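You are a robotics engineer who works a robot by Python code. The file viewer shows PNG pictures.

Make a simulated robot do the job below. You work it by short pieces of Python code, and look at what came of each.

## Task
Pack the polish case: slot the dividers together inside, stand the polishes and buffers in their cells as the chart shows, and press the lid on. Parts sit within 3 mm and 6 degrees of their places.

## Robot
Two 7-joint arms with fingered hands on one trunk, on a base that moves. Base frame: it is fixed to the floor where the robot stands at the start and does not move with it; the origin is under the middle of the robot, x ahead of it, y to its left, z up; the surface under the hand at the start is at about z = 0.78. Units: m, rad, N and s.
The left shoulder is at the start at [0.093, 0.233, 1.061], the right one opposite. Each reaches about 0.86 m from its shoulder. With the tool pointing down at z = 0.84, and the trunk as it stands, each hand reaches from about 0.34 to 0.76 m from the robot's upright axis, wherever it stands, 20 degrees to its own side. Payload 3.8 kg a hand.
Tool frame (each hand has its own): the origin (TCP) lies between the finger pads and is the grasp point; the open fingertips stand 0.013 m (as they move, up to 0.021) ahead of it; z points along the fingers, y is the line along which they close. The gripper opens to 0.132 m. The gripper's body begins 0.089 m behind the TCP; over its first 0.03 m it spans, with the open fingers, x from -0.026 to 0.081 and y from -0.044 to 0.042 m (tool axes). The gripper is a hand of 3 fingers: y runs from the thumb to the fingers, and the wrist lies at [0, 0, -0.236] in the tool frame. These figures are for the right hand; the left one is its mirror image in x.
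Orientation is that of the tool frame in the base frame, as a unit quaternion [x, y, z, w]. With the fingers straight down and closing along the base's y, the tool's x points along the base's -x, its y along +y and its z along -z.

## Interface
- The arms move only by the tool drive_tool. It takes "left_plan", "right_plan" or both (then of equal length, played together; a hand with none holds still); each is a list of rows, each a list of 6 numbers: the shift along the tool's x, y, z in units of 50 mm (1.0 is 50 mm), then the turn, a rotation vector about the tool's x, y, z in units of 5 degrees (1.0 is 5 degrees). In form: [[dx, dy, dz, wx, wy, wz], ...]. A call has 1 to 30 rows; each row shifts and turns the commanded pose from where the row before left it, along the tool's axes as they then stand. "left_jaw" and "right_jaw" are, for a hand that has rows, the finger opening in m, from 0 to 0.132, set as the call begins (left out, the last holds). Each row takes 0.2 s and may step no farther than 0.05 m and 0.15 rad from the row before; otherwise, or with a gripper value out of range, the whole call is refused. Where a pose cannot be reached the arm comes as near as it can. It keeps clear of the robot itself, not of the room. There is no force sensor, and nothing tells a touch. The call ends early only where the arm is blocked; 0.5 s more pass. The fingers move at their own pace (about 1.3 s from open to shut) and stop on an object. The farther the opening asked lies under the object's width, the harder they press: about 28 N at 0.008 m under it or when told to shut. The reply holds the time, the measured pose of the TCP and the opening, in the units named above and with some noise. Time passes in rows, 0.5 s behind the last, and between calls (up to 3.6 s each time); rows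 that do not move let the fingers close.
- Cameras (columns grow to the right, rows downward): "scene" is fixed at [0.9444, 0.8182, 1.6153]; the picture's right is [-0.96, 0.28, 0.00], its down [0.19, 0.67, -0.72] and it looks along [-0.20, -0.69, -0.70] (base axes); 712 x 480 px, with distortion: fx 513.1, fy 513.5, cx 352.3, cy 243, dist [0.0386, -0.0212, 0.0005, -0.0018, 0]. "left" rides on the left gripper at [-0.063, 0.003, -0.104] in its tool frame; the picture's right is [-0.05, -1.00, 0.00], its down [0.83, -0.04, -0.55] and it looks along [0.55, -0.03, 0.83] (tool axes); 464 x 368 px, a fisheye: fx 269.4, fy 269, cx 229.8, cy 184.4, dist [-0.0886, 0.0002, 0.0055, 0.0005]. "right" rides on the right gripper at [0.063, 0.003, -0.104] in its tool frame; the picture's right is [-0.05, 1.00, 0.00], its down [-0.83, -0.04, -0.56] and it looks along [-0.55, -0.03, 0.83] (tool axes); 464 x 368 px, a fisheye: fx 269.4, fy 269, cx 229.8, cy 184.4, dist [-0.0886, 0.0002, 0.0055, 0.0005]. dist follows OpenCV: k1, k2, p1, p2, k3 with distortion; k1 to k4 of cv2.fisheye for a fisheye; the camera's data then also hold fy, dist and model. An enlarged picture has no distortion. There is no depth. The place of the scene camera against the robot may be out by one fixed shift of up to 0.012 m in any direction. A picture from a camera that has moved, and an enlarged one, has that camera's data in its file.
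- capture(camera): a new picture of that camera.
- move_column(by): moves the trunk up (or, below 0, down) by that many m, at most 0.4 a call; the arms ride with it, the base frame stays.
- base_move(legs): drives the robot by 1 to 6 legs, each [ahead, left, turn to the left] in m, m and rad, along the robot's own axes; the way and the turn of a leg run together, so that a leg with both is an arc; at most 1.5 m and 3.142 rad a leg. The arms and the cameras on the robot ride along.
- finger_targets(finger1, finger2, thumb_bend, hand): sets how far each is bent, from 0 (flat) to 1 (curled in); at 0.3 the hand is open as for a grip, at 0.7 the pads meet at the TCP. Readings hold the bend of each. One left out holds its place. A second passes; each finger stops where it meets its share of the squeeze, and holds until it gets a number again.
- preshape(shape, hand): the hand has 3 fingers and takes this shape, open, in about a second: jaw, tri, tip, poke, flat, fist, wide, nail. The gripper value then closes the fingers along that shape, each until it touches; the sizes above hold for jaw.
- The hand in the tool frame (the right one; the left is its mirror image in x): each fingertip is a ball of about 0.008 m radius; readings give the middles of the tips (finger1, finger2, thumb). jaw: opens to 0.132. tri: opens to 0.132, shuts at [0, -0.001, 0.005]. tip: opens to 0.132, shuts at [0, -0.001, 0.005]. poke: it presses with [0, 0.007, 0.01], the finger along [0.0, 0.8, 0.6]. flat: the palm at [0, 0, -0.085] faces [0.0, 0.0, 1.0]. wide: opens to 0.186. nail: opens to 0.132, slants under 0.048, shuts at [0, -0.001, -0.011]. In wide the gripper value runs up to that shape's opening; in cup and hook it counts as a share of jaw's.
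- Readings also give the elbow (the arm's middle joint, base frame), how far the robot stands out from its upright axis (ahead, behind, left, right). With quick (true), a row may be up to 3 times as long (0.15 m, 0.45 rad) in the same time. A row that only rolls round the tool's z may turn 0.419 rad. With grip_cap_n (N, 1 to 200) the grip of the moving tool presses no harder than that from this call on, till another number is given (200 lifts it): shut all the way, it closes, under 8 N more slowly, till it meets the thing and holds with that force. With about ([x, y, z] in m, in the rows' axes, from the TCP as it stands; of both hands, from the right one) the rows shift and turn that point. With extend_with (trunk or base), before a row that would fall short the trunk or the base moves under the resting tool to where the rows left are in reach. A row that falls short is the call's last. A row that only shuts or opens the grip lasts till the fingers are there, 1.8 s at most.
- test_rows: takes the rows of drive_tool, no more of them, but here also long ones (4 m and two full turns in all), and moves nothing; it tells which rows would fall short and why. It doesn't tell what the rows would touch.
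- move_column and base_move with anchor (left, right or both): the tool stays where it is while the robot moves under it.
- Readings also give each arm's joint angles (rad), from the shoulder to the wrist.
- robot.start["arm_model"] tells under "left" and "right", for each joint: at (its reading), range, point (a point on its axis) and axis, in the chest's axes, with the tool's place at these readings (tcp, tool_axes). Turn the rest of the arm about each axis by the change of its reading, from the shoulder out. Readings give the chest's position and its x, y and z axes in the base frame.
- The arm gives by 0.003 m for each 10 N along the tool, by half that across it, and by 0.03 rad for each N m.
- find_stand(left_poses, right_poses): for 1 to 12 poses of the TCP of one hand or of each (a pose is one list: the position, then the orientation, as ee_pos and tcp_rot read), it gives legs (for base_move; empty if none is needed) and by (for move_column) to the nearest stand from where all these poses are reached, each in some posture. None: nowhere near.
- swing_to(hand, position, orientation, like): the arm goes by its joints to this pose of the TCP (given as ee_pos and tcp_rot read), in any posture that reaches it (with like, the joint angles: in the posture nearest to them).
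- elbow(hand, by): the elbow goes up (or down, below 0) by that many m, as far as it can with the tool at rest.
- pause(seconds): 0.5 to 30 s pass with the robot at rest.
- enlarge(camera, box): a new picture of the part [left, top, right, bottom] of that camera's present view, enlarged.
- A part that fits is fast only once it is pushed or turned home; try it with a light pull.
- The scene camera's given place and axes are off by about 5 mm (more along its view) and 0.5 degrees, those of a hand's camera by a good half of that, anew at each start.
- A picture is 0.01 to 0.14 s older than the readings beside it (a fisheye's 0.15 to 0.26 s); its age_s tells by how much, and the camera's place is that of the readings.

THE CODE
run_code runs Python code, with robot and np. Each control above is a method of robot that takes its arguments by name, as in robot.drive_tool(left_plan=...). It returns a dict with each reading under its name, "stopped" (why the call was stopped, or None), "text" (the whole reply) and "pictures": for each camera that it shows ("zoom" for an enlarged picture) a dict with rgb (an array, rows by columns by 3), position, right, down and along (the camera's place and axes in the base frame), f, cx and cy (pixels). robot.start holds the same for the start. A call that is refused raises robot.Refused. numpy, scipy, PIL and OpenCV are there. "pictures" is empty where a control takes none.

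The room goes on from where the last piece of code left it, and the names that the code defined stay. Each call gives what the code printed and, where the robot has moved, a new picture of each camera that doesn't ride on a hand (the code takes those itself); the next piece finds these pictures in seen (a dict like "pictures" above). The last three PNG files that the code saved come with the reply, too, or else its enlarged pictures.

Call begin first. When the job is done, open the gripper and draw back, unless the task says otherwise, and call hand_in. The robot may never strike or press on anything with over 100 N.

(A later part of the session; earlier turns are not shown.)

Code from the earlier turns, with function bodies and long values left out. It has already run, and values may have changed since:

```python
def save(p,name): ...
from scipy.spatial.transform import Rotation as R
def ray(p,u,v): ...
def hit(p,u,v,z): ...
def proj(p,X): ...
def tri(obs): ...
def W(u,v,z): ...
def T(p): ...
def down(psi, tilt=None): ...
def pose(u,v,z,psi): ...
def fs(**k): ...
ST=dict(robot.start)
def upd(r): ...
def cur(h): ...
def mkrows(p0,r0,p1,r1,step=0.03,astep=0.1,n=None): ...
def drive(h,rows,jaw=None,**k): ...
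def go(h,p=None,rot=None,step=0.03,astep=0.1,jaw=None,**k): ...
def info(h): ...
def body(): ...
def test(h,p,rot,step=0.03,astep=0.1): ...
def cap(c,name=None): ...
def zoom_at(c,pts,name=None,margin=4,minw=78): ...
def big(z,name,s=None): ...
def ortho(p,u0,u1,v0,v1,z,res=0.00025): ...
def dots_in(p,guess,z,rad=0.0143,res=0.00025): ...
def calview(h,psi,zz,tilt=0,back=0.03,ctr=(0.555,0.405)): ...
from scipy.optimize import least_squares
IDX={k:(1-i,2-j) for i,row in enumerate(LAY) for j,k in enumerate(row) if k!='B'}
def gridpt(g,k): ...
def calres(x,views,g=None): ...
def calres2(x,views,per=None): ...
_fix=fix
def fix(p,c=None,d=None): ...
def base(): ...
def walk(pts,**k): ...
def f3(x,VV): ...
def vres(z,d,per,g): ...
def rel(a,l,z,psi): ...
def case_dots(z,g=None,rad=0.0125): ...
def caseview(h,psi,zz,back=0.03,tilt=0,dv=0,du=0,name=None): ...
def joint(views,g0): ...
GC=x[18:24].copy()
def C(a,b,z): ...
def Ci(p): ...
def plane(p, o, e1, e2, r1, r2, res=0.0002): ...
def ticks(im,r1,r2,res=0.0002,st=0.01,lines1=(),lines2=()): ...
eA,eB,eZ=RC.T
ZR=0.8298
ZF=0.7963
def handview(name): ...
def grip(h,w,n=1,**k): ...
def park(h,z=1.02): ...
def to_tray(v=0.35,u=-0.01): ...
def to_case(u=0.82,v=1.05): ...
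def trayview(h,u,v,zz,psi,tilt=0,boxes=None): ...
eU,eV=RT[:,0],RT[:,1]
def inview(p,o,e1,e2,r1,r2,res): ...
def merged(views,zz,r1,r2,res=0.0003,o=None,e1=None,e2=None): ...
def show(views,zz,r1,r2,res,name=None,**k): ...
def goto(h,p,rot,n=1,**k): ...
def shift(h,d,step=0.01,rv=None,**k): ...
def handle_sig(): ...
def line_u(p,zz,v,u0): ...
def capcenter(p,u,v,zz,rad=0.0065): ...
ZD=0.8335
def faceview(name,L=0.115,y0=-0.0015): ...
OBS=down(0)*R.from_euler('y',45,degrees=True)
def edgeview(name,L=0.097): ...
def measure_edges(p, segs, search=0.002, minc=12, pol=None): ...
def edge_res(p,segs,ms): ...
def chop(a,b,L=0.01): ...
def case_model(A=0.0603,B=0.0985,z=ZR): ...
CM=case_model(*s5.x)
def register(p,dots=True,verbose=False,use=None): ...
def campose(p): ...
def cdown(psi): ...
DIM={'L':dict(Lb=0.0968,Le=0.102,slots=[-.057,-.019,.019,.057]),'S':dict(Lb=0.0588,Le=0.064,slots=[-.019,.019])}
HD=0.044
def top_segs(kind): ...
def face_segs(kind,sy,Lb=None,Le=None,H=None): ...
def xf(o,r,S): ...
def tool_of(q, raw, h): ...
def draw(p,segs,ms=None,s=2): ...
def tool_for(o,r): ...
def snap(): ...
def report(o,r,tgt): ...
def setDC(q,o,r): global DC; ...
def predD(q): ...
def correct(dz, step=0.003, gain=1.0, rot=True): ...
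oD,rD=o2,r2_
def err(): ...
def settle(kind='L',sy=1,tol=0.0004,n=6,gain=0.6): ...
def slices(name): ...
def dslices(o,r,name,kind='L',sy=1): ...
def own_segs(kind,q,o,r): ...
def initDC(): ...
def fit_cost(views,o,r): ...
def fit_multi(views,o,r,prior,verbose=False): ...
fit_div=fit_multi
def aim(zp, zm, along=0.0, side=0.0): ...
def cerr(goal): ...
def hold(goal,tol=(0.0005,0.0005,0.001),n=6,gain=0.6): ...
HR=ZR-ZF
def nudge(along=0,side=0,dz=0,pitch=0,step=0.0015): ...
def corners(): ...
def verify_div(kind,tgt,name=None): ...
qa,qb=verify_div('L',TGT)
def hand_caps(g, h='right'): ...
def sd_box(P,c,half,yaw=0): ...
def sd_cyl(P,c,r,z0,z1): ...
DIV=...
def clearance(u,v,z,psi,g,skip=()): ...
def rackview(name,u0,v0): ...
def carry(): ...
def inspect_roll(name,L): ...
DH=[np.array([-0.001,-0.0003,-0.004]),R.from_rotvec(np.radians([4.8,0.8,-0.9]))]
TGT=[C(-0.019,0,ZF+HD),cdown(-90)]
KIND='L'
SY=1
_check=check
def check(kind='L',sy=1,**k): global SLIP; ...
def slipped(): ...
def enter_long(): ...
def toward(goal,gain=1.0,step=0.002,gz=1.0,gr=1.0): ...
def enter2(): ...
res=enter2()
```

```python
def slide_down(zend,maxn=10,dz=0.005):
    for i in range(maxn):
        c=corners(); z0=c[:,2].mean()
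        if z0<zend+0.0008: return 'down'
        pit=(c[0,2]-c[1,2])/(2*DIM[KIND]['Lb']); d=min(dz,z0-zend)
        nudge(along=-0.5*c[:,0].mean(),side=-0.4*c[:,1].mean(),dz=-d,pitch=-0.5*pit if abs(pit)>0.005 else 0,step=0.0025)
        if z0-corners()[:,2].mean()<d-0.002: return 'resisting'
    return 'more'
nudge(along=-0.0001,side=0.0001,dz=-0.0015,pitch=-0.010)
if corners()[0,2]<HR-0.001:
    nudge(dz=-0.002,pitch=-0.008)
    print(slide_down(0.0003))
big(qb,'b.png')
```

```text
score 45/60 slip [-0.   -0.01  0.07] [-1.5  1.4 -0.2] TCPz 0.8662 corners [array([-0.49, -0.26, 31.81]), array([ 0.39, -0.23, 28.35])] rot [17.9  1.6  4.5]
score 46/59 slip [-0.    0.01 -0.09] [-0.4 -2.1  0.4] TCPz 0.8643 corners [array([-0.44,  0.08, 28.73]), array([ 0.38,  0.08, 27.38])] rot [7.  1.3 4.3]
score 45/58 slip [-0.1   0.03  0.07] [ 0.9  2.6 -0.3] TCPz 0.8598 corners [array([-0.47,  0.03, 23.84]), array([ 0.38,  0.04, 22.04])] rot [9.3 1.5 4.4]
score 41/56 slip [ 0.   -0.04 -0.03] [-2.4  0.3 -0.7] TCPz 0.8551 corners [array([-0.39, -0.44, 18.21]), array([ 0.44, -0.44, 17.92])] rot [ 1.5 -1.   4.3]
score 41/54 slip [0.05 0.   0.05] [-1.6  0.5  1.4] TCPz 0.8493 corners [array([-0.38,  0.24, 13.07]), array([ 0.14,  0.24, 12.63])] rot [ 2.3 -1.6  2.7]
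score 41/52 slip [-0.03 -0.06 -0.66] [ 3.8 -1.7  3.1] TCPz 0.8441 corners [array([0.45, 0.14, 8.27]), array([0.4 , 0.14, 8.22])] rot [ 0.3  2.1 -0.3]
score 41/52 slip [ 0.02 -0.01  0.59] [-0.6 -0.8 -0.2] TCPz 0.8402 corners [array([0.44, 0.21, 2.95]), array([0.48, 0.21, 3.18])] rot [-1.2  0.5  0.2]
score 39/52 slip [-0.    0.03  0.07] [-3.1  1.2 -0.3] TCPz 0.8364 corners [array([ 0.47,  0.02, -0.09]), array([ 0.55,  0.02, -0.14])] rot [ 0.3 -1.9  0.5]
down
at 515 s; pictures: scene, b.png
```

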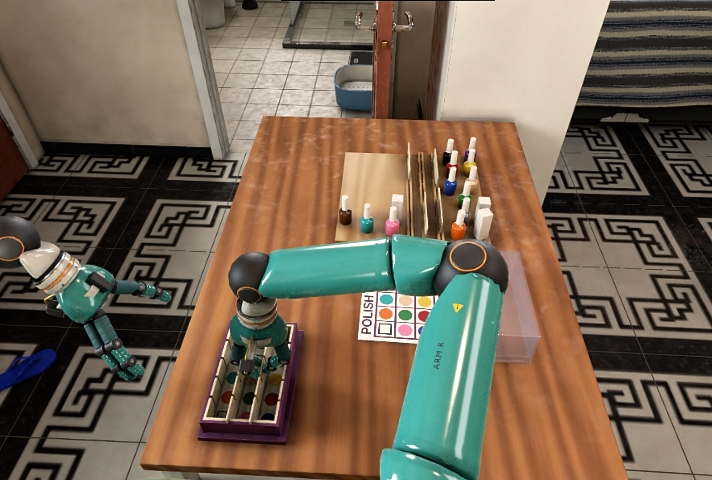

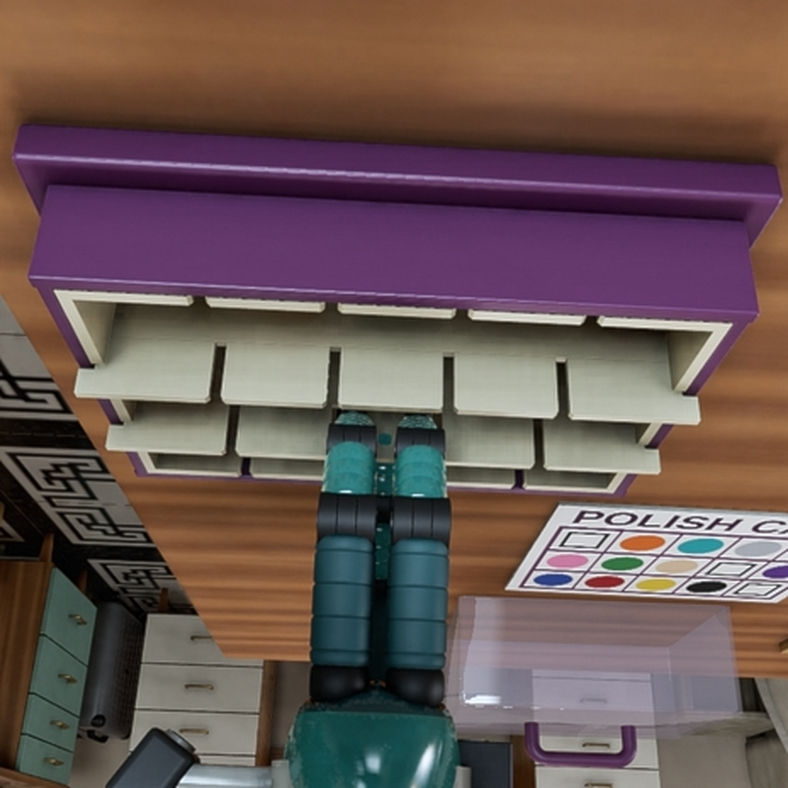

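```python
grip('right',0.009); shift('right',[0,0,0.02],step=0.005); shift('right',[0,0,0.05],step=0.015)
def topcheck(name,zz=None):
    go('right',C(0,0.04,0.96),cdown(-90),jaw=0.132); upd(robot.pause(seconds=0.5))
    q=register(fix(zoom_at('right',[C(x,y,zz_) for x in(-.065,.065) for y in(-.105,.105) for zz_ in (ZR,zz or ZF+HD)])))
    r1=(-.115,.115); r2=(-.075,.075)
    big(ticks(plane(q,C(0,0,zz or ZF+HD),eB,eA,r1,r2),r1,r2,lines1=(-.057,-.019,.019,.057),lines2=(-.019,.019)),name); return q
def leave_case():
    go('left',W(1.02,0.64,1.0),down(0)*R.from_euler('y',15,degrees=True)); park('left'); go('right',cur('right')[0]*[1,1,0]+[0,0,1.0],cur('right')[1]); park('right')
    return to_tray()
go('left',W(1.02,0.64,1.0),down(0)*R.from_euler('y',15,degrees=True))
q=topcheck('a.png'); leave_case(); del DIV['L2']
for nm,vs in (('S4',[-0.0435]),('S3',[0.1703]),('S1',[-0.0153,0,0.008,0.015]),('S2',[0.1527,0.145,0.14])):
    for v in vs:
        u={'S4':0.5355,'S3':0.5028,'S1':0.470,'S2':0.470}[nm]
        print(nm,v,clearance(u,v,0.831,-90,0.012,[nm]),clearance(u,v,0.831,90,0.012,[nm]))
```

```text
base [-0.068  0.349  1.165] t 539.7
base [-0.004  0.354  0.478] t 541.2
S4 -0.0435 [(27.8, 'S1'), (48.0, 'black'), (51.4, 'red')] [(27.5, 'S1'), (50.0, 'black'), (54.2, 'red')]
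S3 0.1703 [(2.0, 'S2'), (6.6, 'B3'), (25.7, 'grey')] [(-2.3, 'S2'), (2.6, 'B3'), (28.6, 'orange')]
S1 -0.0153 [(-11.4, 'red'), (25.6, 'S4'), (28.9, 'yellow')] [(-6.1, 'red'), (22.1, 'black'), (26.1, 'S4')]
S1 0 [(1.5, 'red'), (25.6, 'S4'), (30.4, 'blue')] [(-7.8, 'red'), (18.1, 'blue'), (26.1, 'S4')]
S1 0.008 [(9.4, 'red'), (22.9, 'blue'), (25.6, 'S4')] [(-1.0, 'red'), (10.6, 'blue'), (26.1, 'S4')]
S1 0.015 [(15.9, 'red'), (16.6, 'blue'), (25.6, 'S4')] [(4.3, 'blue'), (4.5, 'red'), (26.1, 'S4')]
S2 0.1527 [(-4.0, 'S3'), (3.0, 'grey'), (28.8, 'B1')] [(0.0, 'S3'), (0.6, 'grey'), (24.6, 'green')]
S2 0.145 [(-4.0, 'S3'), (9.5, 'grey'), (24.7, 'green')] [(0.0, 'S3'), (3.9, 'grey'), (18.8, 'green')]
S2 0.14 [(-4.0, 'S3'), (14.0, 'grey'), (20.4, 'green')] [(0.0, 'S3'), (7.1, 'grey'), (15.4, 'green')]
at 541 s; pictures: scene, a.png
```

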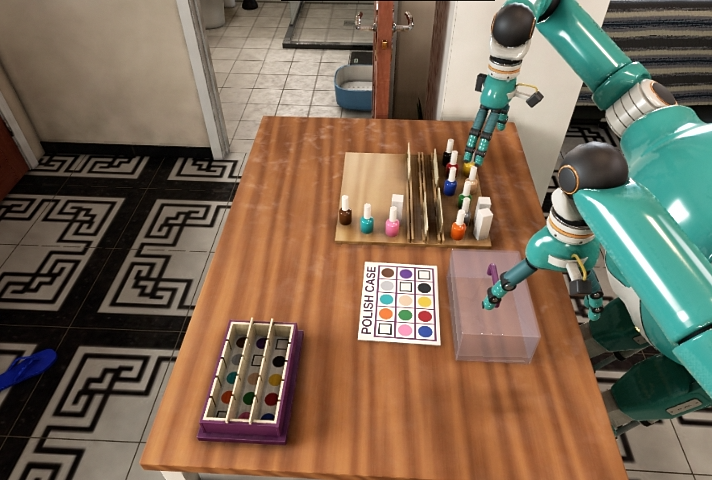

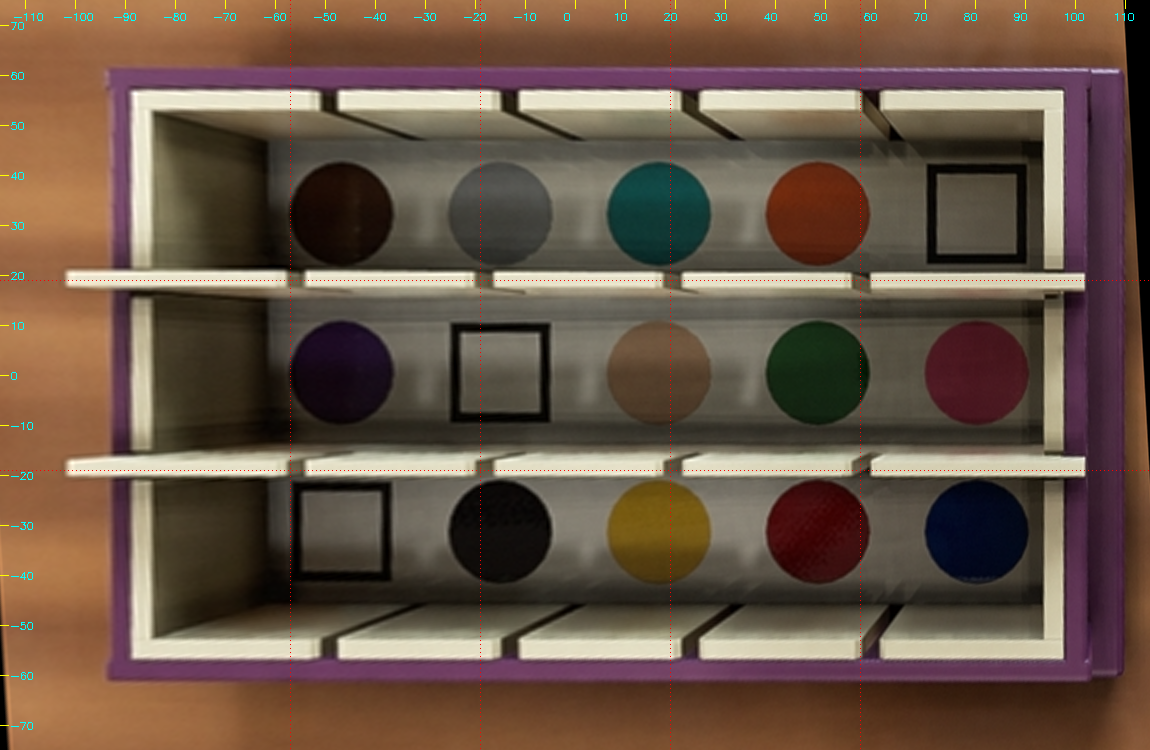

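```python
def rackview(name,u0,v0,vc=None):
    upd(robot.pause(seconds=0.5)); p,r=cur('right'); vc=v0 if vc is None else vc
    z=fix(zoom_at('right',[W(u0+a,vc+b,ZD) for a in(-0.04,0.04) for b in(-0.075,0.075)]))
    r1=(vc-0.09,vc+0.09); r2=(u0-0.04,u0+0.04); t=T(p)
    if name: big(ticks(plane(z,W(0,0,ZD),eV,eU,r1,r2),r1,r2,lines1=(t[1],),lines2=(t[0],)),name)
    us=[line_u(z,ZD,vc+dv,u0) for dv in(-0.054,0.04,0.054)]
    print('tcp',t,'line',us)
    return z,us
def hover_div(u,v,psi,g,vc=None):
    go('right',W(0.48,0.12,0.98),down(-60 if psi<0 else 30))
    go('right',W(u,v,0.93),down(psi),jaw=g)
    goto('right',W(u,v,0.89),down(psi),step=0.015)
    go('right',W(u,v,0.85),down(psi),step=0.01)
    return rackview('a.png',u,v,vc)
z,us=hover_div(0.536,-0.0435,-90,0.012); info('right')
```

```text
tcp [ 0.5352 -0.0444  0.8507] line [np.float64(0.5366000000000001), np.float64(0.537), np.float64(0.5369)]
right T [ 0.5352 -0.0444  0.8507] yaw -90.2 z [-0.0007 -0.0044 -1.    ] gap 0.0116 q [2.108, 1.552, -1.681, 1.588, 1.822, -1.393, 0.456]
at 548 s; pictures: scene, a.png
```

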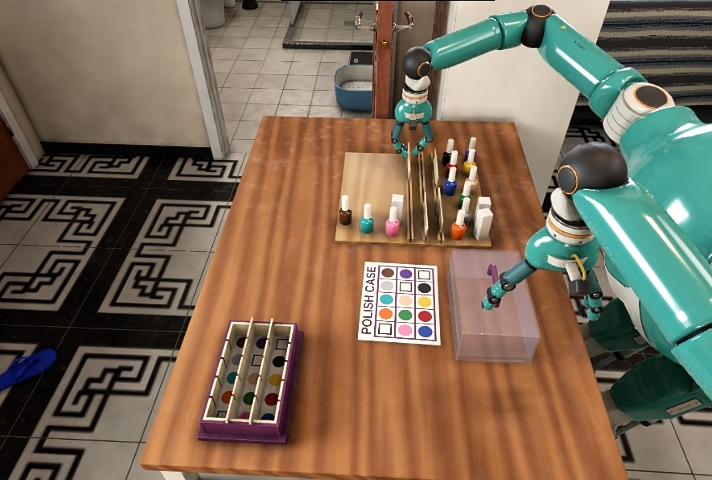

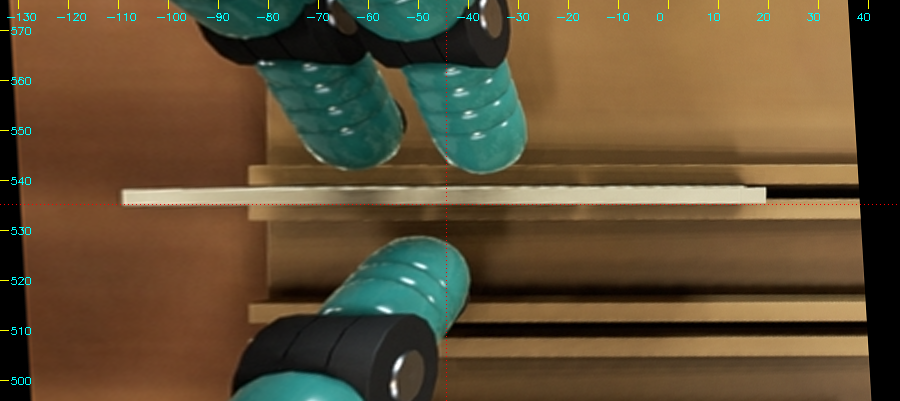

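```python
def take_div(du,dv,zg=0.831,close_du=0.0):
    t=T(cur('right')[0]); shift('right',W(du,dv,zg-t[2]),step=0.005); print('at',T(cur('right')[0]))
    if close_du: shift('right',W(close_du,0,0),step=0.001,jaw=0.0)
    grip('right',0.0,2); print(ST['right_finger_gap'],ST['right_fingertips'])
    shift('right',[0,0,0.016],step=0.004); shift('right',[0,0,0.05],step=0.01); print(ST['right_finger_gap'],ST['right_fingertips'])
take_div(0.0016,-0.0004); cap('right','a.png')
```

```text
at [ 0.5381 -0.0448  0.8308]
0.0 [[0.0119, 0.007, 0.0053], [-0.0122, 0.0063, 0.0052], [0.0003, -0.0078, 0.0035]]
0.0 [[0.0119, 0.007, 0.0053], [-0.0122, 0.0063, 0.0052], [0.0003, -0.0078, 0.0035]]
at 553 s; pictures: scene, a.png
```

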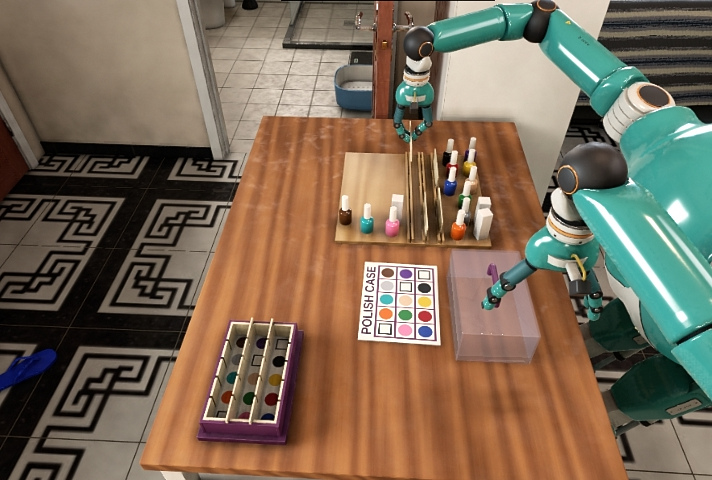

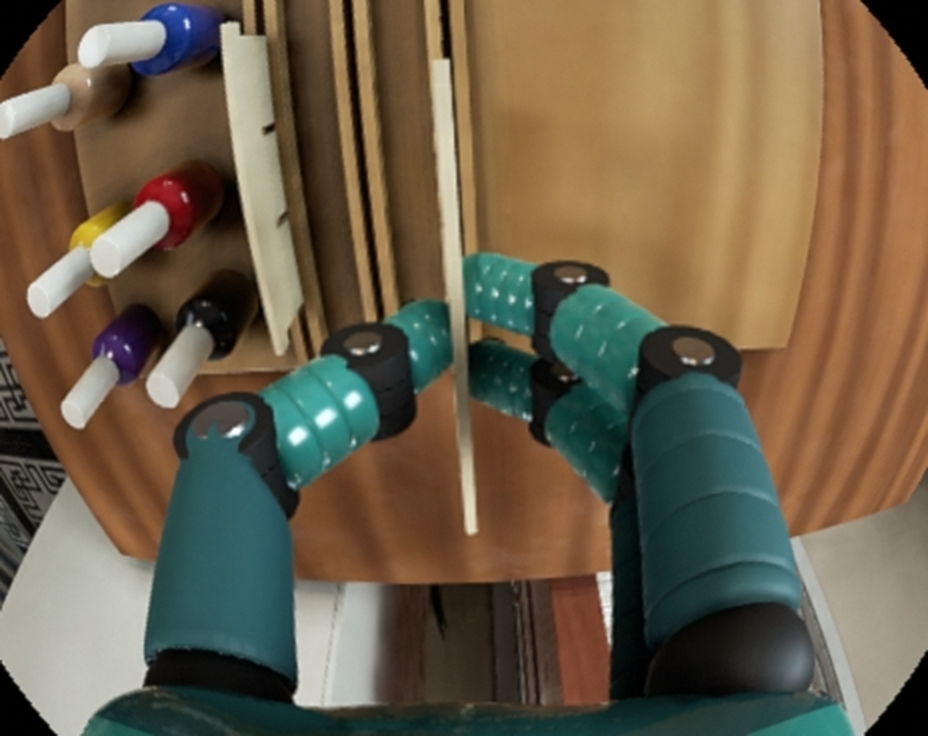

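```python
del DIV['S4']
def inspect_short(name,x0=0.0):
    go('right',W(0.82,0.64,0.98),down(0),step=0.02,astep=0.08)
    go('left',W(1.02,0.64,0.97),down(0)*R.from_euler('y',20,degrees=True))
    go('left',W(0.97,0.64,0.93),OBS); upd(robot.pause(seconds=1))
    p,r=cur('right'); m=r.as_matrix(); L=x0-0.0588
    z=fix(zoom_at('left',[p+r.apply([L,a,b]) for a in(-.02,.02) for b in(-.01,.055)],minw=60))
    r1=(-.02,.02); r2=(-0.055,0.01)
    im=ticks(plane(z,p+m[:,0]*L,m[:,1],-m[:,2],r1,r2,0.0001),r1,r2,0.0001,st=0.005,lines1=(0,),lines2=(0,))
    zr=fix(zoom_at('right',[p+r.apply([x0+a,b,0]) for a in(-.075,.075) for b in(-.04,.04)]))
    r1=(-.02,.02); r2=(x0-.08,x0+.08)
    im2=ticks(plane(zr,p-m[:,2]*0.003,m[:,1],m[:,0],r1,r2,0.00025),r1,r2,0.00025,lines2=(x0-.064,x0+.064),lines1=(0,))
    big(np.hstack([im[:640],im2[:640]]),name,1.01)
carry(); inspect_short('a.png')
```

```text
base [  0.829   1.132 -90.508] t 573.8
base [  0.819   1.047 -89.992] t 575.3
at 583 s; pictures: scene, a.png
```

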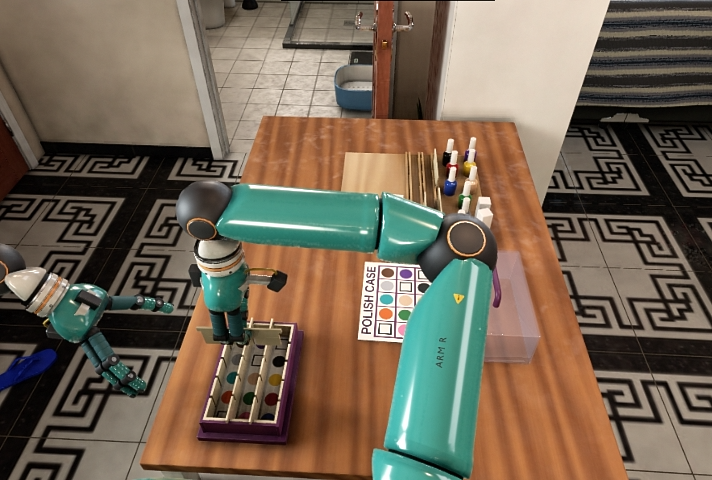

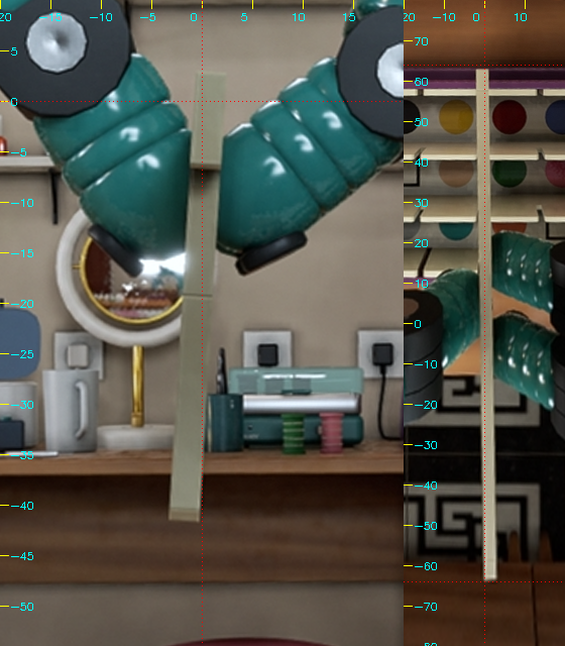

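```python
def short_segs(q,o,r):
    d=DIM['S']; Lb,Le=d['Lb'],d['Le']; c=r.inv().apply(q['position']-o); sy=np.sign(c[1]); sx=np.sign(c[0]); y=sy*0.0015; s=[]
    for a,b in((-0.055,-0.024),(-0.014,0.014),(0.024,0.055)): s+=chop((a,y,HD),(b,y,HD),0.012)
    for e in(-1,1):
        s+=chop((e*Lb,y,0.014),(e*Lb,y,0.042),0.006); s+=chop((e*Le,y,0.0015),(e*Le,y,0.0075),0.003)
    s+=chop((sx*Lb,-y,0.014),(sx*Lb,-y,0.042),0.006); s+=chop((sx*Le,-y,0.0015),(sx*Le,-y,0.0075),0.003)
    s+=chop((sx*0.025,-y,0),(sx*0.062,-y,0),0.012)+chop((sx*0.025,y,0),(sx*0.062,y,0),0.012)+chop((-sx*0.04,-y,0),(-sx*0.062,-y,0),0.011)
    S=np.array(s); Wd=xf(o,r,S); lim=np.where(sx*S[:,:,0].min(1)>0.024 if sx>0 else S[:,:,0].max(1)<-0.024,ZR+0.002,ZF+HD+0.001)
    return S[Wd[:,:,2].min(1)>lim]
def short_own(q,o,r):
    Le=DIM['S']['Le']; S=own_segs('S',q,o,r)
    return np.r_[S,np.array([((e*Le,-0.0011,0),(e*Le,0.0011,0)) for e in(-1,1)]*2)]
def check_short(verbose=False,prior=(.001,.001,.001,.005,.01,.01)):
    global qa,qb,oD,rD,SLIP
    upd(robot.pause(seconds=0.5))
    p,r=cur('right')
    qa=register(fix(zoom_at('right',[p+r.apply([x+DH[0][0],y,0]) for x in(-.07,.075) for y in(-.065,.065)])),verbose=verbose)
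    qb=register(fix(zoom_at('left',[C(x,y,ZR) for x in(-.06,.06) for y in(-.1,.1)]+[p+[0,0,0.01]])),verbose=verbose)
    o,r=predD(qa)
    oD,rD=fit_div([(qa,short_own(qa,o,r),6),(qb,short_segs(qb,o,r),5)],o,r,prior=prior,verbose=verbose)
    SLIP=(r.inv()*rD).as_rotvec()
    print('slip',np.round(r.inv().apply(oD-o)*1000,2),np.round(SLIP*1000,1),'TCPz',round(p[2],4),'corners',np.round(corners()*1000,2).tolist(),'rot',np.round((TGT[1].inv()*rD).as_rotvec()*1000,1))
    setDC(qa,oD,rD)
_checkL=check
def check(kind='L',sy=1,**k):
    return check_short(**k) if kind=='S' else _checkL(kind,sy,**k)
def overlay(name):
    def crop(q,S,s):
        Wd=xf(oD,rD,S); im=draw(q,Wd,None,s); uv=(proj(q,xf(oD,rD,[(x,0,z) for x in(-.064,.064) for z in(0,HD)]))+0.5)*s
        lo=np.clip(uv.min(0)-70,0,None).astype(int); hi=(uv.max(0)+70).astype(int); return im[lo[1]:hi[1],lo[0]:hi[0]]
    A=crop(qa,short_own(qa,oD,rD),2); B=crop(qb,short_segs(qb,oD,rD),4); H=max(A.shape[0],B.shape[0])
    big(np.hstack([np.pad(x,((0,H-x.shape[0]),(0,0),(0,0))) for x in(A,B)]),name,1)
def approach_short(b):
    global TGT,KIND,SY
    TGT=[C(0,b,ZF+HD),cdown(0)]; KIND='S'; SY=-1
    go('left',C(0.15,b-0.07,0.94),down(-25)*R.from_euler('y',30,degrees=True))
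    go('right',C(0,b,0.96),cdown(0),step=0.02,astep=0.08)
    goto('right',*tool_for(TGT[0]+[0,0,0.056],TGT[1]),step=0.01); upd(robot.pause(seconds=0.5))
    initDC(); check('S',prior=(.002,.002,.002,.003,.02,.02)); check('S',verbose=True); overlay('a.png')
DH=[np.array([-0.0003,0.0005,-0.0025]),R.from_rotvec(np.radians([3.6,0.0,-0.8]))]
approach_short(-0.057); big(qb,'b.png')
```

```text
score 47/57 slip [ 0.38  1.01 -2.19] [ 0.2 11.4  0.6] TCPz 0.8933 corners [[-0.73, -1.0, 58.87], [-0.72, -1.5, 57.56]] rot [-0.6 11.2  4.2]
reg 15 2 d [-0.23  0.82  0.11 -1.48 -0.7  -1.01] med 2.5e-05
reg 28 0 d [ 0.17  0.05  0.38 -0.48  1.07  1.89] med 1.4e-05
score 39/49 fit [-0.    0.   -0.    0.07  0.   -0.  ]
   [-0.1 -0.1 -0.1 -0.  -0.1 -0.1 -0.1 -0.1 -0.1 -0.  -0.1 -0. ]
   [-0.2 -0.3  0.  -0.3  0.1 -0.   0.   0.  -0.  -0.  -0.  -0.  -0.  -0.1 -0.1 -1.4 -0.1 -0.1 -0.1  0.1 -0.5  0.   0.   0.   0.1  0.  -0.1 -0.  -0.1 -0.  -0.
 -0.2 -0.2 -0.2 -1.7]
slip [-0.01  0.02  0.01] [0.5 0.1 0.1] TCPz 0.8933 corners [[-0.73, -1.02, 58.9], [-0.73, -1.53, 57.58]] rot [-0.  11.3  4.4]
at 590 s; pictures: scene, a.png, b.png
```

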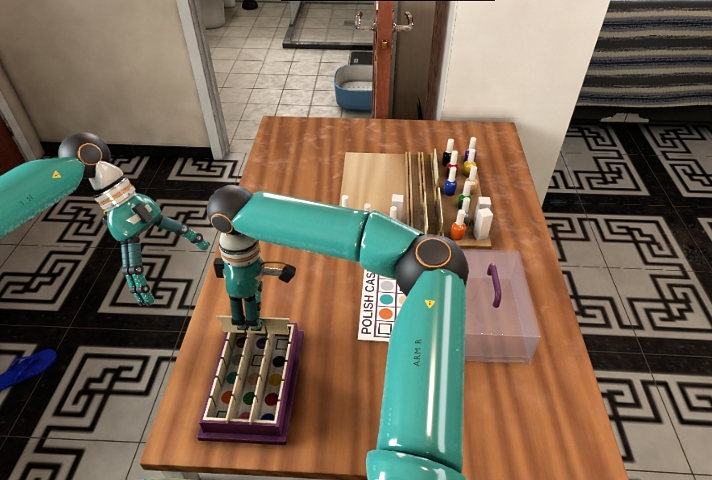

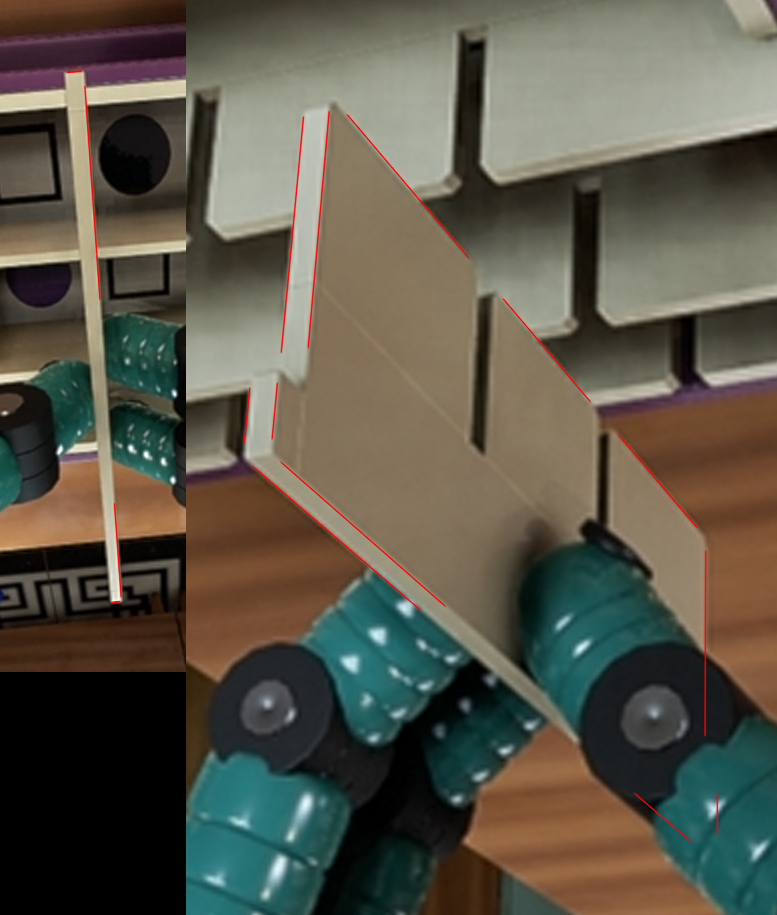

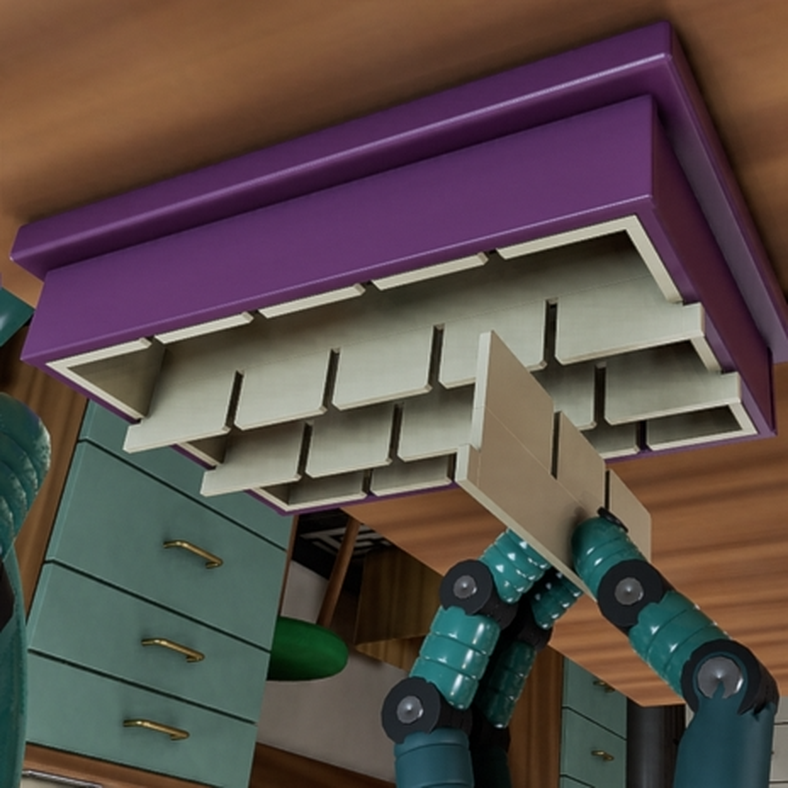

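```python
def enter_short():
    g=aim(0.044+0.007,0.044+0.003,0.0012); toward(g)
    for i in range(5):
        c=corners()
        if abs(c[:,1].mean())<0.00055 and abs(c[1,0]-0.0012)<0.0008: break
        toward(g,0.6,gz=0.6,gr=0.6)
    else: return 'no hold'
    for i in range(8):
        c=corners()
        if c[1,2]<HR+0.004: break
        nudge(along=-0.4*(c[1,0]-0.0012),side=-0.4*c[:,1].mean(),dz=-0.003)
        if slipped(): return 'slip at the notches'
    return enter2()
res=enter_short(); print(res); overlay('a.png')
```

```text
score 38/49 slip [-0.03  0.08 -0.06] [ 0.  -0.3  2.5] TCPz 0.8845 corners [[2.46, -0.52, 50.95], [2.54, -1.31, 46.64]] rot [ 2.3 36.6  6.6]
score 36/49 slip [0.   0.02 0.07] [ 0.9 -0.2 -0.3] TCPz 0.8841 corners [[1.33, 0.62, 51.05], [1.41, -0.15, 46.75]] rot [ 4.2 36.6  6.5]
score 38/49 slip [-0.   -0.03  0.05] [-0.7 -0.6 -0. ] TCPz 0.8823 corners [[1.36, 0.56, 48.41], [1.43, -0.18, 44.25]] rot [ 2.8 35.4  6.2]
score 32/43 slip [ 0.05 -0.02  0.32] [ 3.1 -5.3 -0.4] TCPz 0.8777 corners [[1.16, -0.17, 43.96], [1.22, -0.85, 40.39]] rot [ 5.7 30.4  5.7]
score 33/42 slip [-0.01  0.   -0.09] [-1.   1.1  0.9] TCPz 0.8757 corners [[1.26, -0.15, 41.67], [1.32, -0.94, 38.02]] rot [ 4.6 31.1  6.6]
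score 32/42 slip [-0.01  0.01  0.15] [-0.2 -6.5  4.1] TCPz 0.8741 corners [[0.81, 0.75, 38.79], [0.86, -0.55, 35.88]] rot [ 5.2 24.8 10.9]
SLIP!
slip at the notches
at 599 s; pictures: scene, a.png
```

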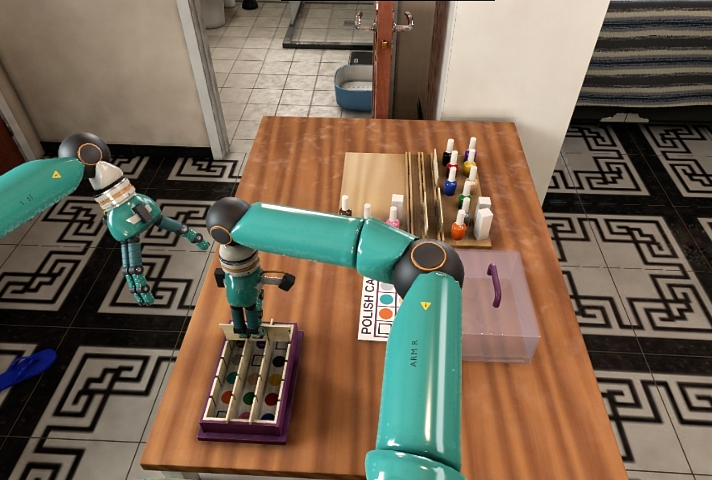

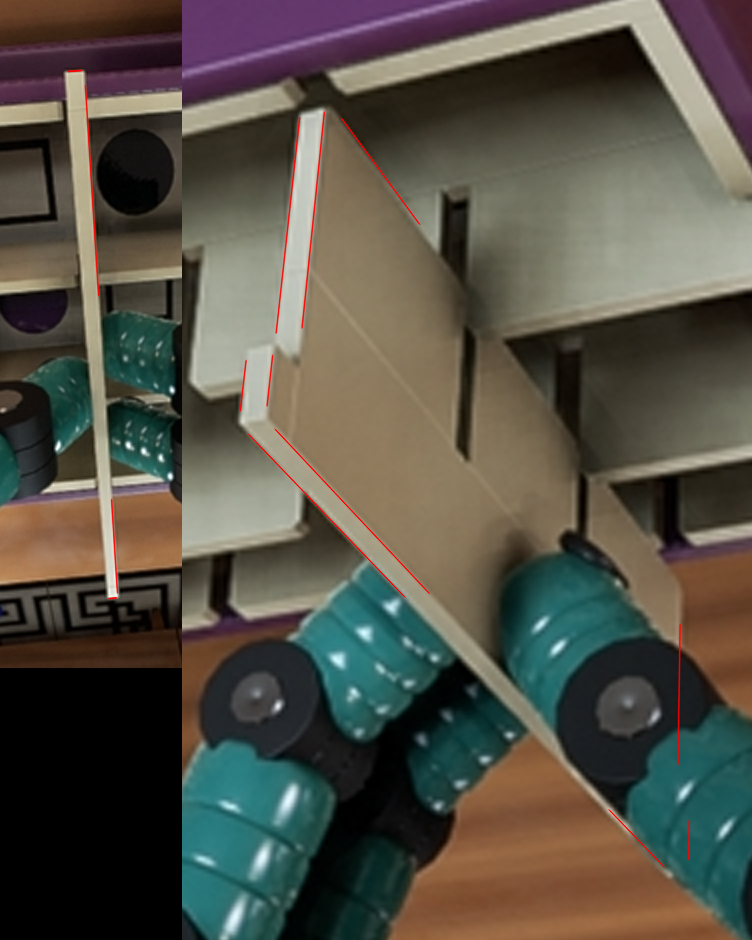

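```python
_short_segs=short_segs
def short_segs(q,o,r):
    S=_short_segs(q,o,r); c=r.inv().apply(q['position']-o); sx=np.sign(c[0])
    far=(sx*S[:,:,0]).max(1)<-0.03
    S=S[~(far&(S[:,:,2].min(1)<0.033))]
    # edges of the nearer bottom slot and its top
    y=np.sign(c[1])*0.0015; x0=sx*0.019
    E=np.array(chop((x0+sx*0.0018,y,0.024),(x0+sx*0.0018,y,0.042),0.006)); E=E[xf(o,r,E)[:,:,2].min(1)>ZF+HD+0.001]
    return np.r_[S,E] if len(E) else S
def nudge(along=0,side=0,dz=0,pitch=0,step=0.0015,yaw=0):
    p,r=cur('right'); d=TGT[1].apply([along,side,0])+[0,0,dz]; dR=R.from_rotvec(TGT[1].apply([0,pitch,yaw])); b0=oD+rD.apply([0,0,HD])
    drive('right',mkrows(p,r,b0+d+dR.apply(p-b0),dR*r,step,0.01)); check(KIND,SY)
check('S',verbose=True)
nudge(yaw=-0.007,along=0.0002)
res=enter2(); print(res); overlay('a.png')
```

```text
reg 5 1 d [-0.38 -0.46 -1.05  0.8  -0.09  0.51] med 1.8e-05
reg 27 0 d [ 0.18  0.1   0.36 -0.48  1.01  1.86] med 1.6e-05
score 27/33 fit [-0.27 -0.07 -0.35 -0.85  4.78  0.66]
   [-0.1 -0.   0.   0.   0.   0.   0.  -0. ]
   [-0.  -0.  -0.  -0.  -0.1 -0.  -0.   0.1  0.1  0.   0.   0.   0.  -0.   0.1  0.1 -0.   0.  -0.1 -0.1  0. ]
slip [-3.89  0.04 -1.48] [-1.9 -2.6 -1.5] TCPz 0.8742 corners [[0.55, 0.45, 39.08], [0.59, -0.63, 36.09]] rot [ 2.8 25.4  9.2]
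score 24/36 slip [ 0.58 -1.04 -0.79] [ 0.8  6.8 18.6] TCPz 0.8726 corners [[-2.4, 0.29, 40.0], [-2.33, -1.9, 36.69]] rot [ 3.1 28.2 18.6]
score 31/33 slip [3.31 0.95 1.76] [  0.4   0.1 -14.7] TCPz 0.8701 corners [[1.94, 1.28, 36.27], [1.98, 0.76, 32.95]] rot [ 3.8 28.2  4.4]
SLIP!
slip on entry
at 601 s; pictures: scene, a.png
```

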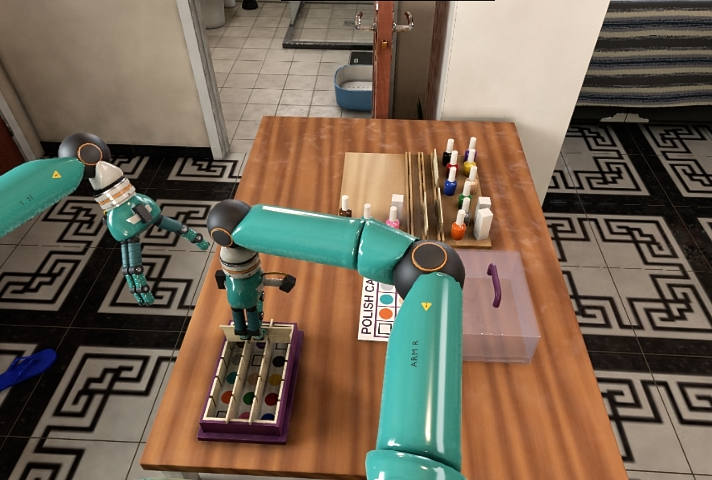

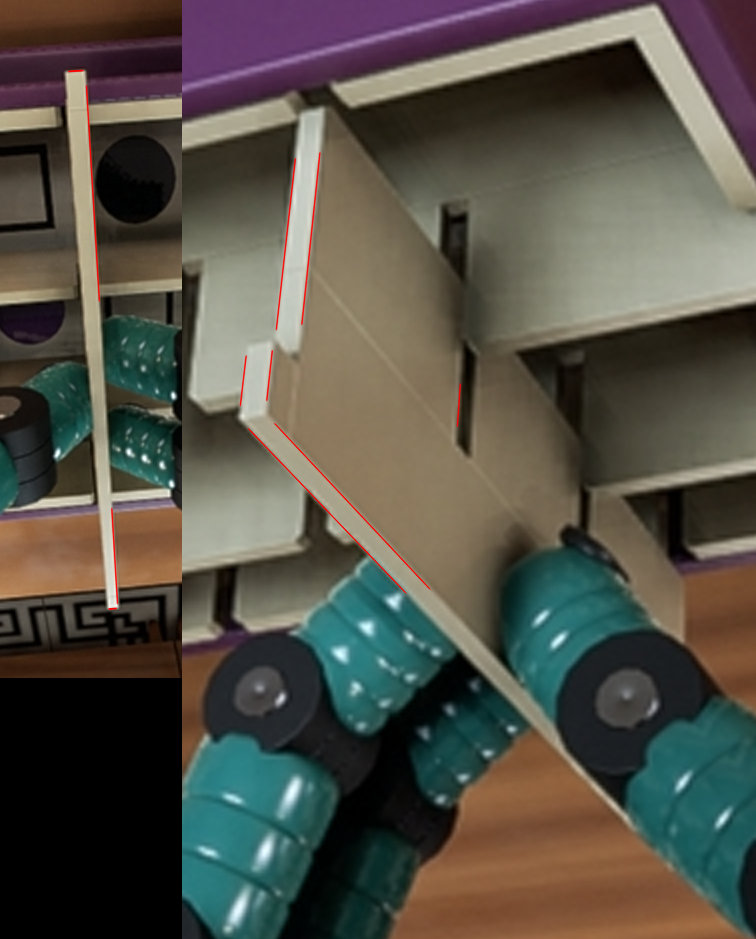

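```python
raw=fix(zoom_at('right',[C(x,y,ZR) for x in(-.065,.065) for y in(-.105,.06)]))
ms=measure_edges(raw,CM[0],0.0025,minc=15,pol=CM[1]); big(draw(raw,CM[0],ms,2),'a.png')
q=register(raw,verbose=True); print(len(ms)); print(Ci(q['position']),Ci(qa['position']),Ci(raw['position']))
```

```text
reg 20 2 d [ 0.59  0.53  0.78  0.67 -1.49  0.76] med 4.9e-05
20
[-0.0615 -0.0577  0.9777] [-0.0616 -0.0578  0.9777] [-0.0624 -0.0582  0.978 ]
at 601 s; pictures: a.png
```

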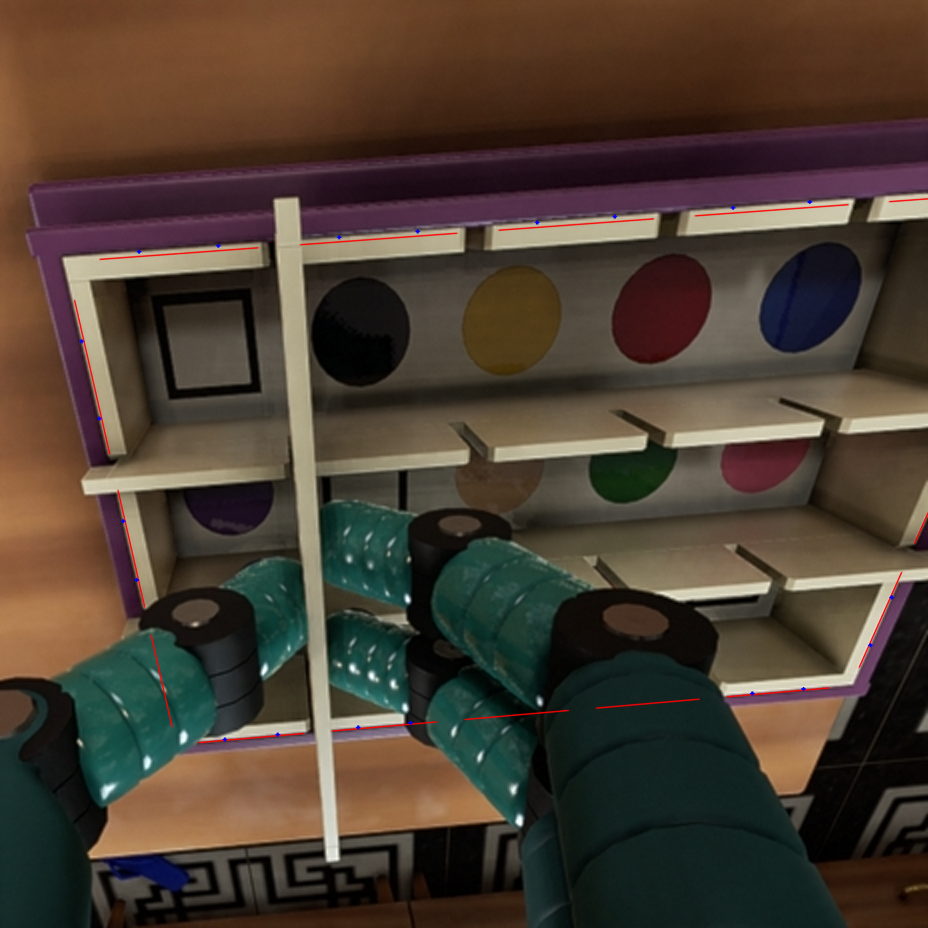

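```python
def register(p,dots=True,verbose=False,use=None):
    d=np.zeros(6); sp=np.array([.0007]*3+[.0015]*3); ks=[]
    for it,(search,c0) in enumerate(((0.003,0.0005),(0.0015,0.0002),(0.0008,0.0001))):
        q0=_fix(p,'x',d)
        ms=measure_edges(q0,CM[0],search,minc=15,pol=CM[1])
        if it==2 and dots:
            D=dots_in(q0,{k:tuple(T(gridpt(GC,k))[:2]) for k in (use or IDX)},GC[2],rad=0.0124)
            ks=[k for k in D if np.linalg.norm(np.array(D[k]['T'])-T(gridpt(GC,k))[:2])<0.0006]
            X=np.array([gridpt(GC,k) for k in ks]); uv=np.array([D[k]['uv'] for k in ks])
        def f(d):
            q=_fix(p,'x',d); e=edge_res(q,CM[0],ms)
            r=[np.sign(e)*np.sqrt(2*np.log1p((e/c0)**2/2))*c0/0.0001]
            if ks: 
                e=((proj(q,X)-uv)*(((X-q['position'])@q['along'])/q['f'])[:,None]).ravel()/0.0001; r.append(np.sign(e)*np.sqrt(2*np.log1p(e**2/2)))
            return np.r_[np.concatenate(r),d/sp]
        d=least_squares(f,d,x_scale=0.001).x
    q=_fix(p,'x',d); e=np.abs(edge_res(q,CM[0],ms)); q['n']=int((e<0.0002).sum()); q['d']=d
    if verbose or q['n']<10 or np.abs(d[:3]).max()>0.0025: print('reg',p.get('cam'),q['n'],len(ms),len(ks),'d',np.round(d*1000,2),'med',np.median(e).round(6))
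    return q
def check_short(verbose=False,prior=(.0007,.0007,.0007,.004,.006,.006)):
    global qa,qb,oD,rD,SLIP
    upd(robot.pause(seconds=0.5))
    p,r=cur('right')
    qa=register(fix(zoom_at('right',[p+r.apply([x+DH[0][0],0,0]) for x in(-.07,.075)]+[C(x,np.clip(Ci(p)[1]+y,-.1,.1),ZR) for x in(-.063,.063) for y in(-.1,.1)])),verbose=verbose)
    qb=register(fix(zoom_at('left',[C(x,y,ZR) for x in(-.06,.06) for y in(-.1,.1)]+[p+[0,0,0.01]])),verbose=verbose)
    o,r=predD(qa)
    oD,rD=fit_div([(qa,short_own(qa,o,r),6),(qb,short_segs(qb,o,r),5)],o,r,prior=prior,verbose=verbose)
    SLIP=(r.inv()*rD).as_rotvec()
    print('slip',np.round(r.inv().apply(oD-o)*1000,2),np.round(SLIP*1000,1),'TCPz',round(p[2],4),'corners',np.round(corners()*1000,2).tolist(),'rot',np.round((TGT[1].inv()*rD).as_rotvec()*1000,1))
    setDC(qa,oD,rD)
check('S',verbose=True); check('S'); overlay('a.png')
```

```text
reg right 20 20 2 d [ 0.52  0.37  0.83  0.36 -1.36  0.56] med 3.8e-05
reg left 27 27 0 d [ 0.2   0.11  0.29 -0.53  1.09  1.86] med 1.4e-05
score 30/31 fit [ 0.    0.    0.03  0.44 -0.55 -0.01]
   [-0.1 -0.1 -0.1 -0.  -0.  -0.   0.   0.  -0.  -0.  -0.  -0. ]
   [-0.  -0.  -0.  -0.  -0.1 -0.1  0.   0.   0.   0.1 -0.   0.   0.   0.1  0.  -0.1 -0.1 -0.1 -0.1]
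slip [0.01 0.   0.04] [ 1.  -1.3 -0.4] TCPz 0.8701 corners [[1.88, 1.26, 36.12], [1.93, 0.71, 32.89]] rot [ 5.5 27.4  4.6]
score 30/31 slip [0.   0.   0.03] [ 0.2 -0.3  0. ] TCPz 0.8701 corners [[1.86, 1.24, 36.08], [1.91, 0.69, 32.89]] rot [ 5.8 27.2  4.6]
at 602 s; pictures: scene, a.png
```

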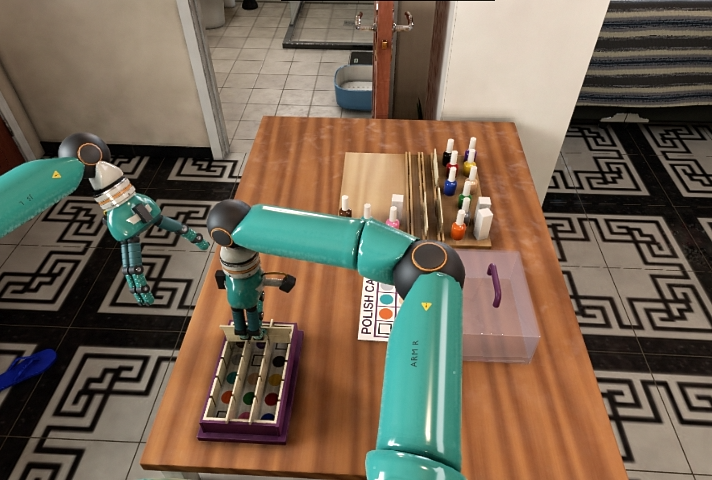

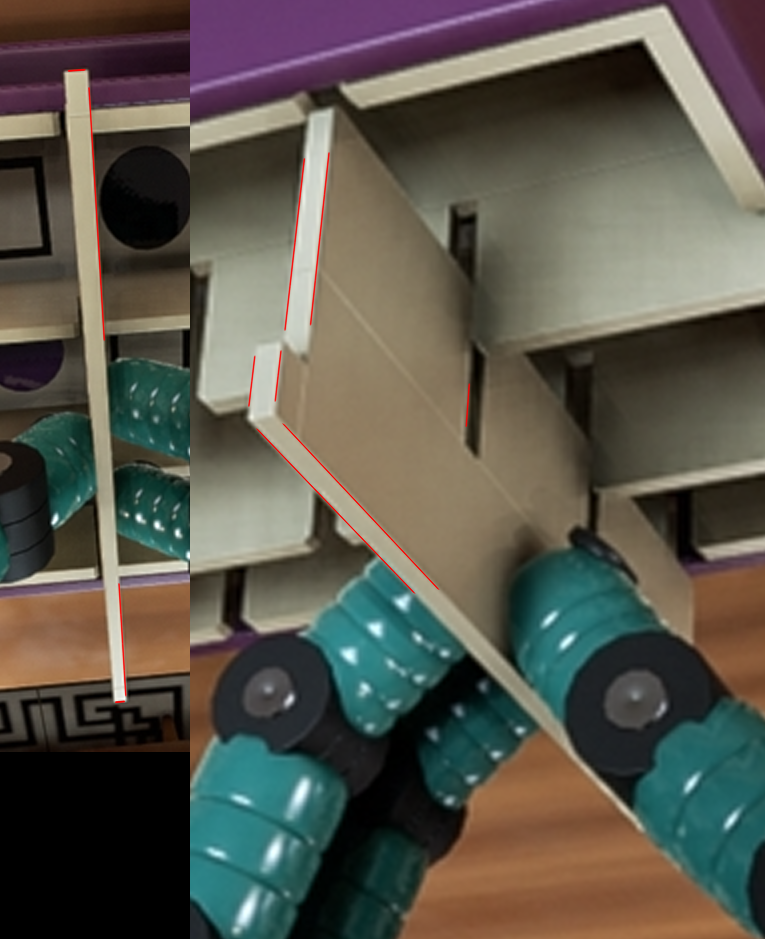

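```python
nudge(along=-0.0008,side=-0.0009)
res=enter2(); print(res)
if res=='ready':
    nudge(along=-0.0001,dz=-0.0015,pitch=-0.012)
    if corners()[0,2]<HR-0.001: nudge(dz=-0.002,pitch=-0.010)
overlay('a.png')
```

```text
score 31/33 slip [-0.03  0.02  0.31] [-1.  -1.8 -0.4] TCPz 0.872 corners [[0.8, 0.43, 36.84], [0.84, -0.07, 33.74]] rot [ 5.2 26.4  4.2]
score 30/31 slip [ 0.06  0.09 -0.34] [-0.4 -2.2  5.1] TCPz 0.8683 corners [[0.61, 0.74, 34.3], [0.65, -0.32, 31.58]] rot [ 3.9 23.1  8.9]
score 29/31 slip [-0.02  0.    0.16] [ 0.6 -0.9  0.7] TCPz 0.8675 corners [[1.18, 0.76, 32.87], [1.21, -0.4, 30.2]] rot [ 5.8 22.8  9.9]
score 29/31 slip [-0.  0.  0.] [ 0.6 -1.5  0.1] TCPz 0.8675 corners [[1.18, 0.73, 32.85], [1.21, -0.46, 30.34]] rot [ 6.4 21.4 10. ]
score 28/30 slip [ 0.05 -0.06  0.36] [-2.9 -4.5 -5.6] TCPz 0.8666 corners [[0.06, -0.28, 31.39], [0.08, -0.75, 29.23]] rot [ 3.6 18.4  4. ]
ready
score 28/30 slip [ 0.04  0.02 -0.1 ] [0.8 1.1 2.3] TCPz 0.8656 corners [[-0.86, -0.14, 29.14], [-0.86, -0.68, 29.08]] rot [2.1 0.6 4.6]
score 27/28 slip [-0.01  0.03 -0.09] [ 0.2  1.1 -0.2] TCPz 0.8631 corners [[-0.2, -0.13, 26.64], [-0.19, -0.62, 27.39]] rot [ 0.9 -6.4  4.2]
at 610 s; pictures: scene, a.png
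```

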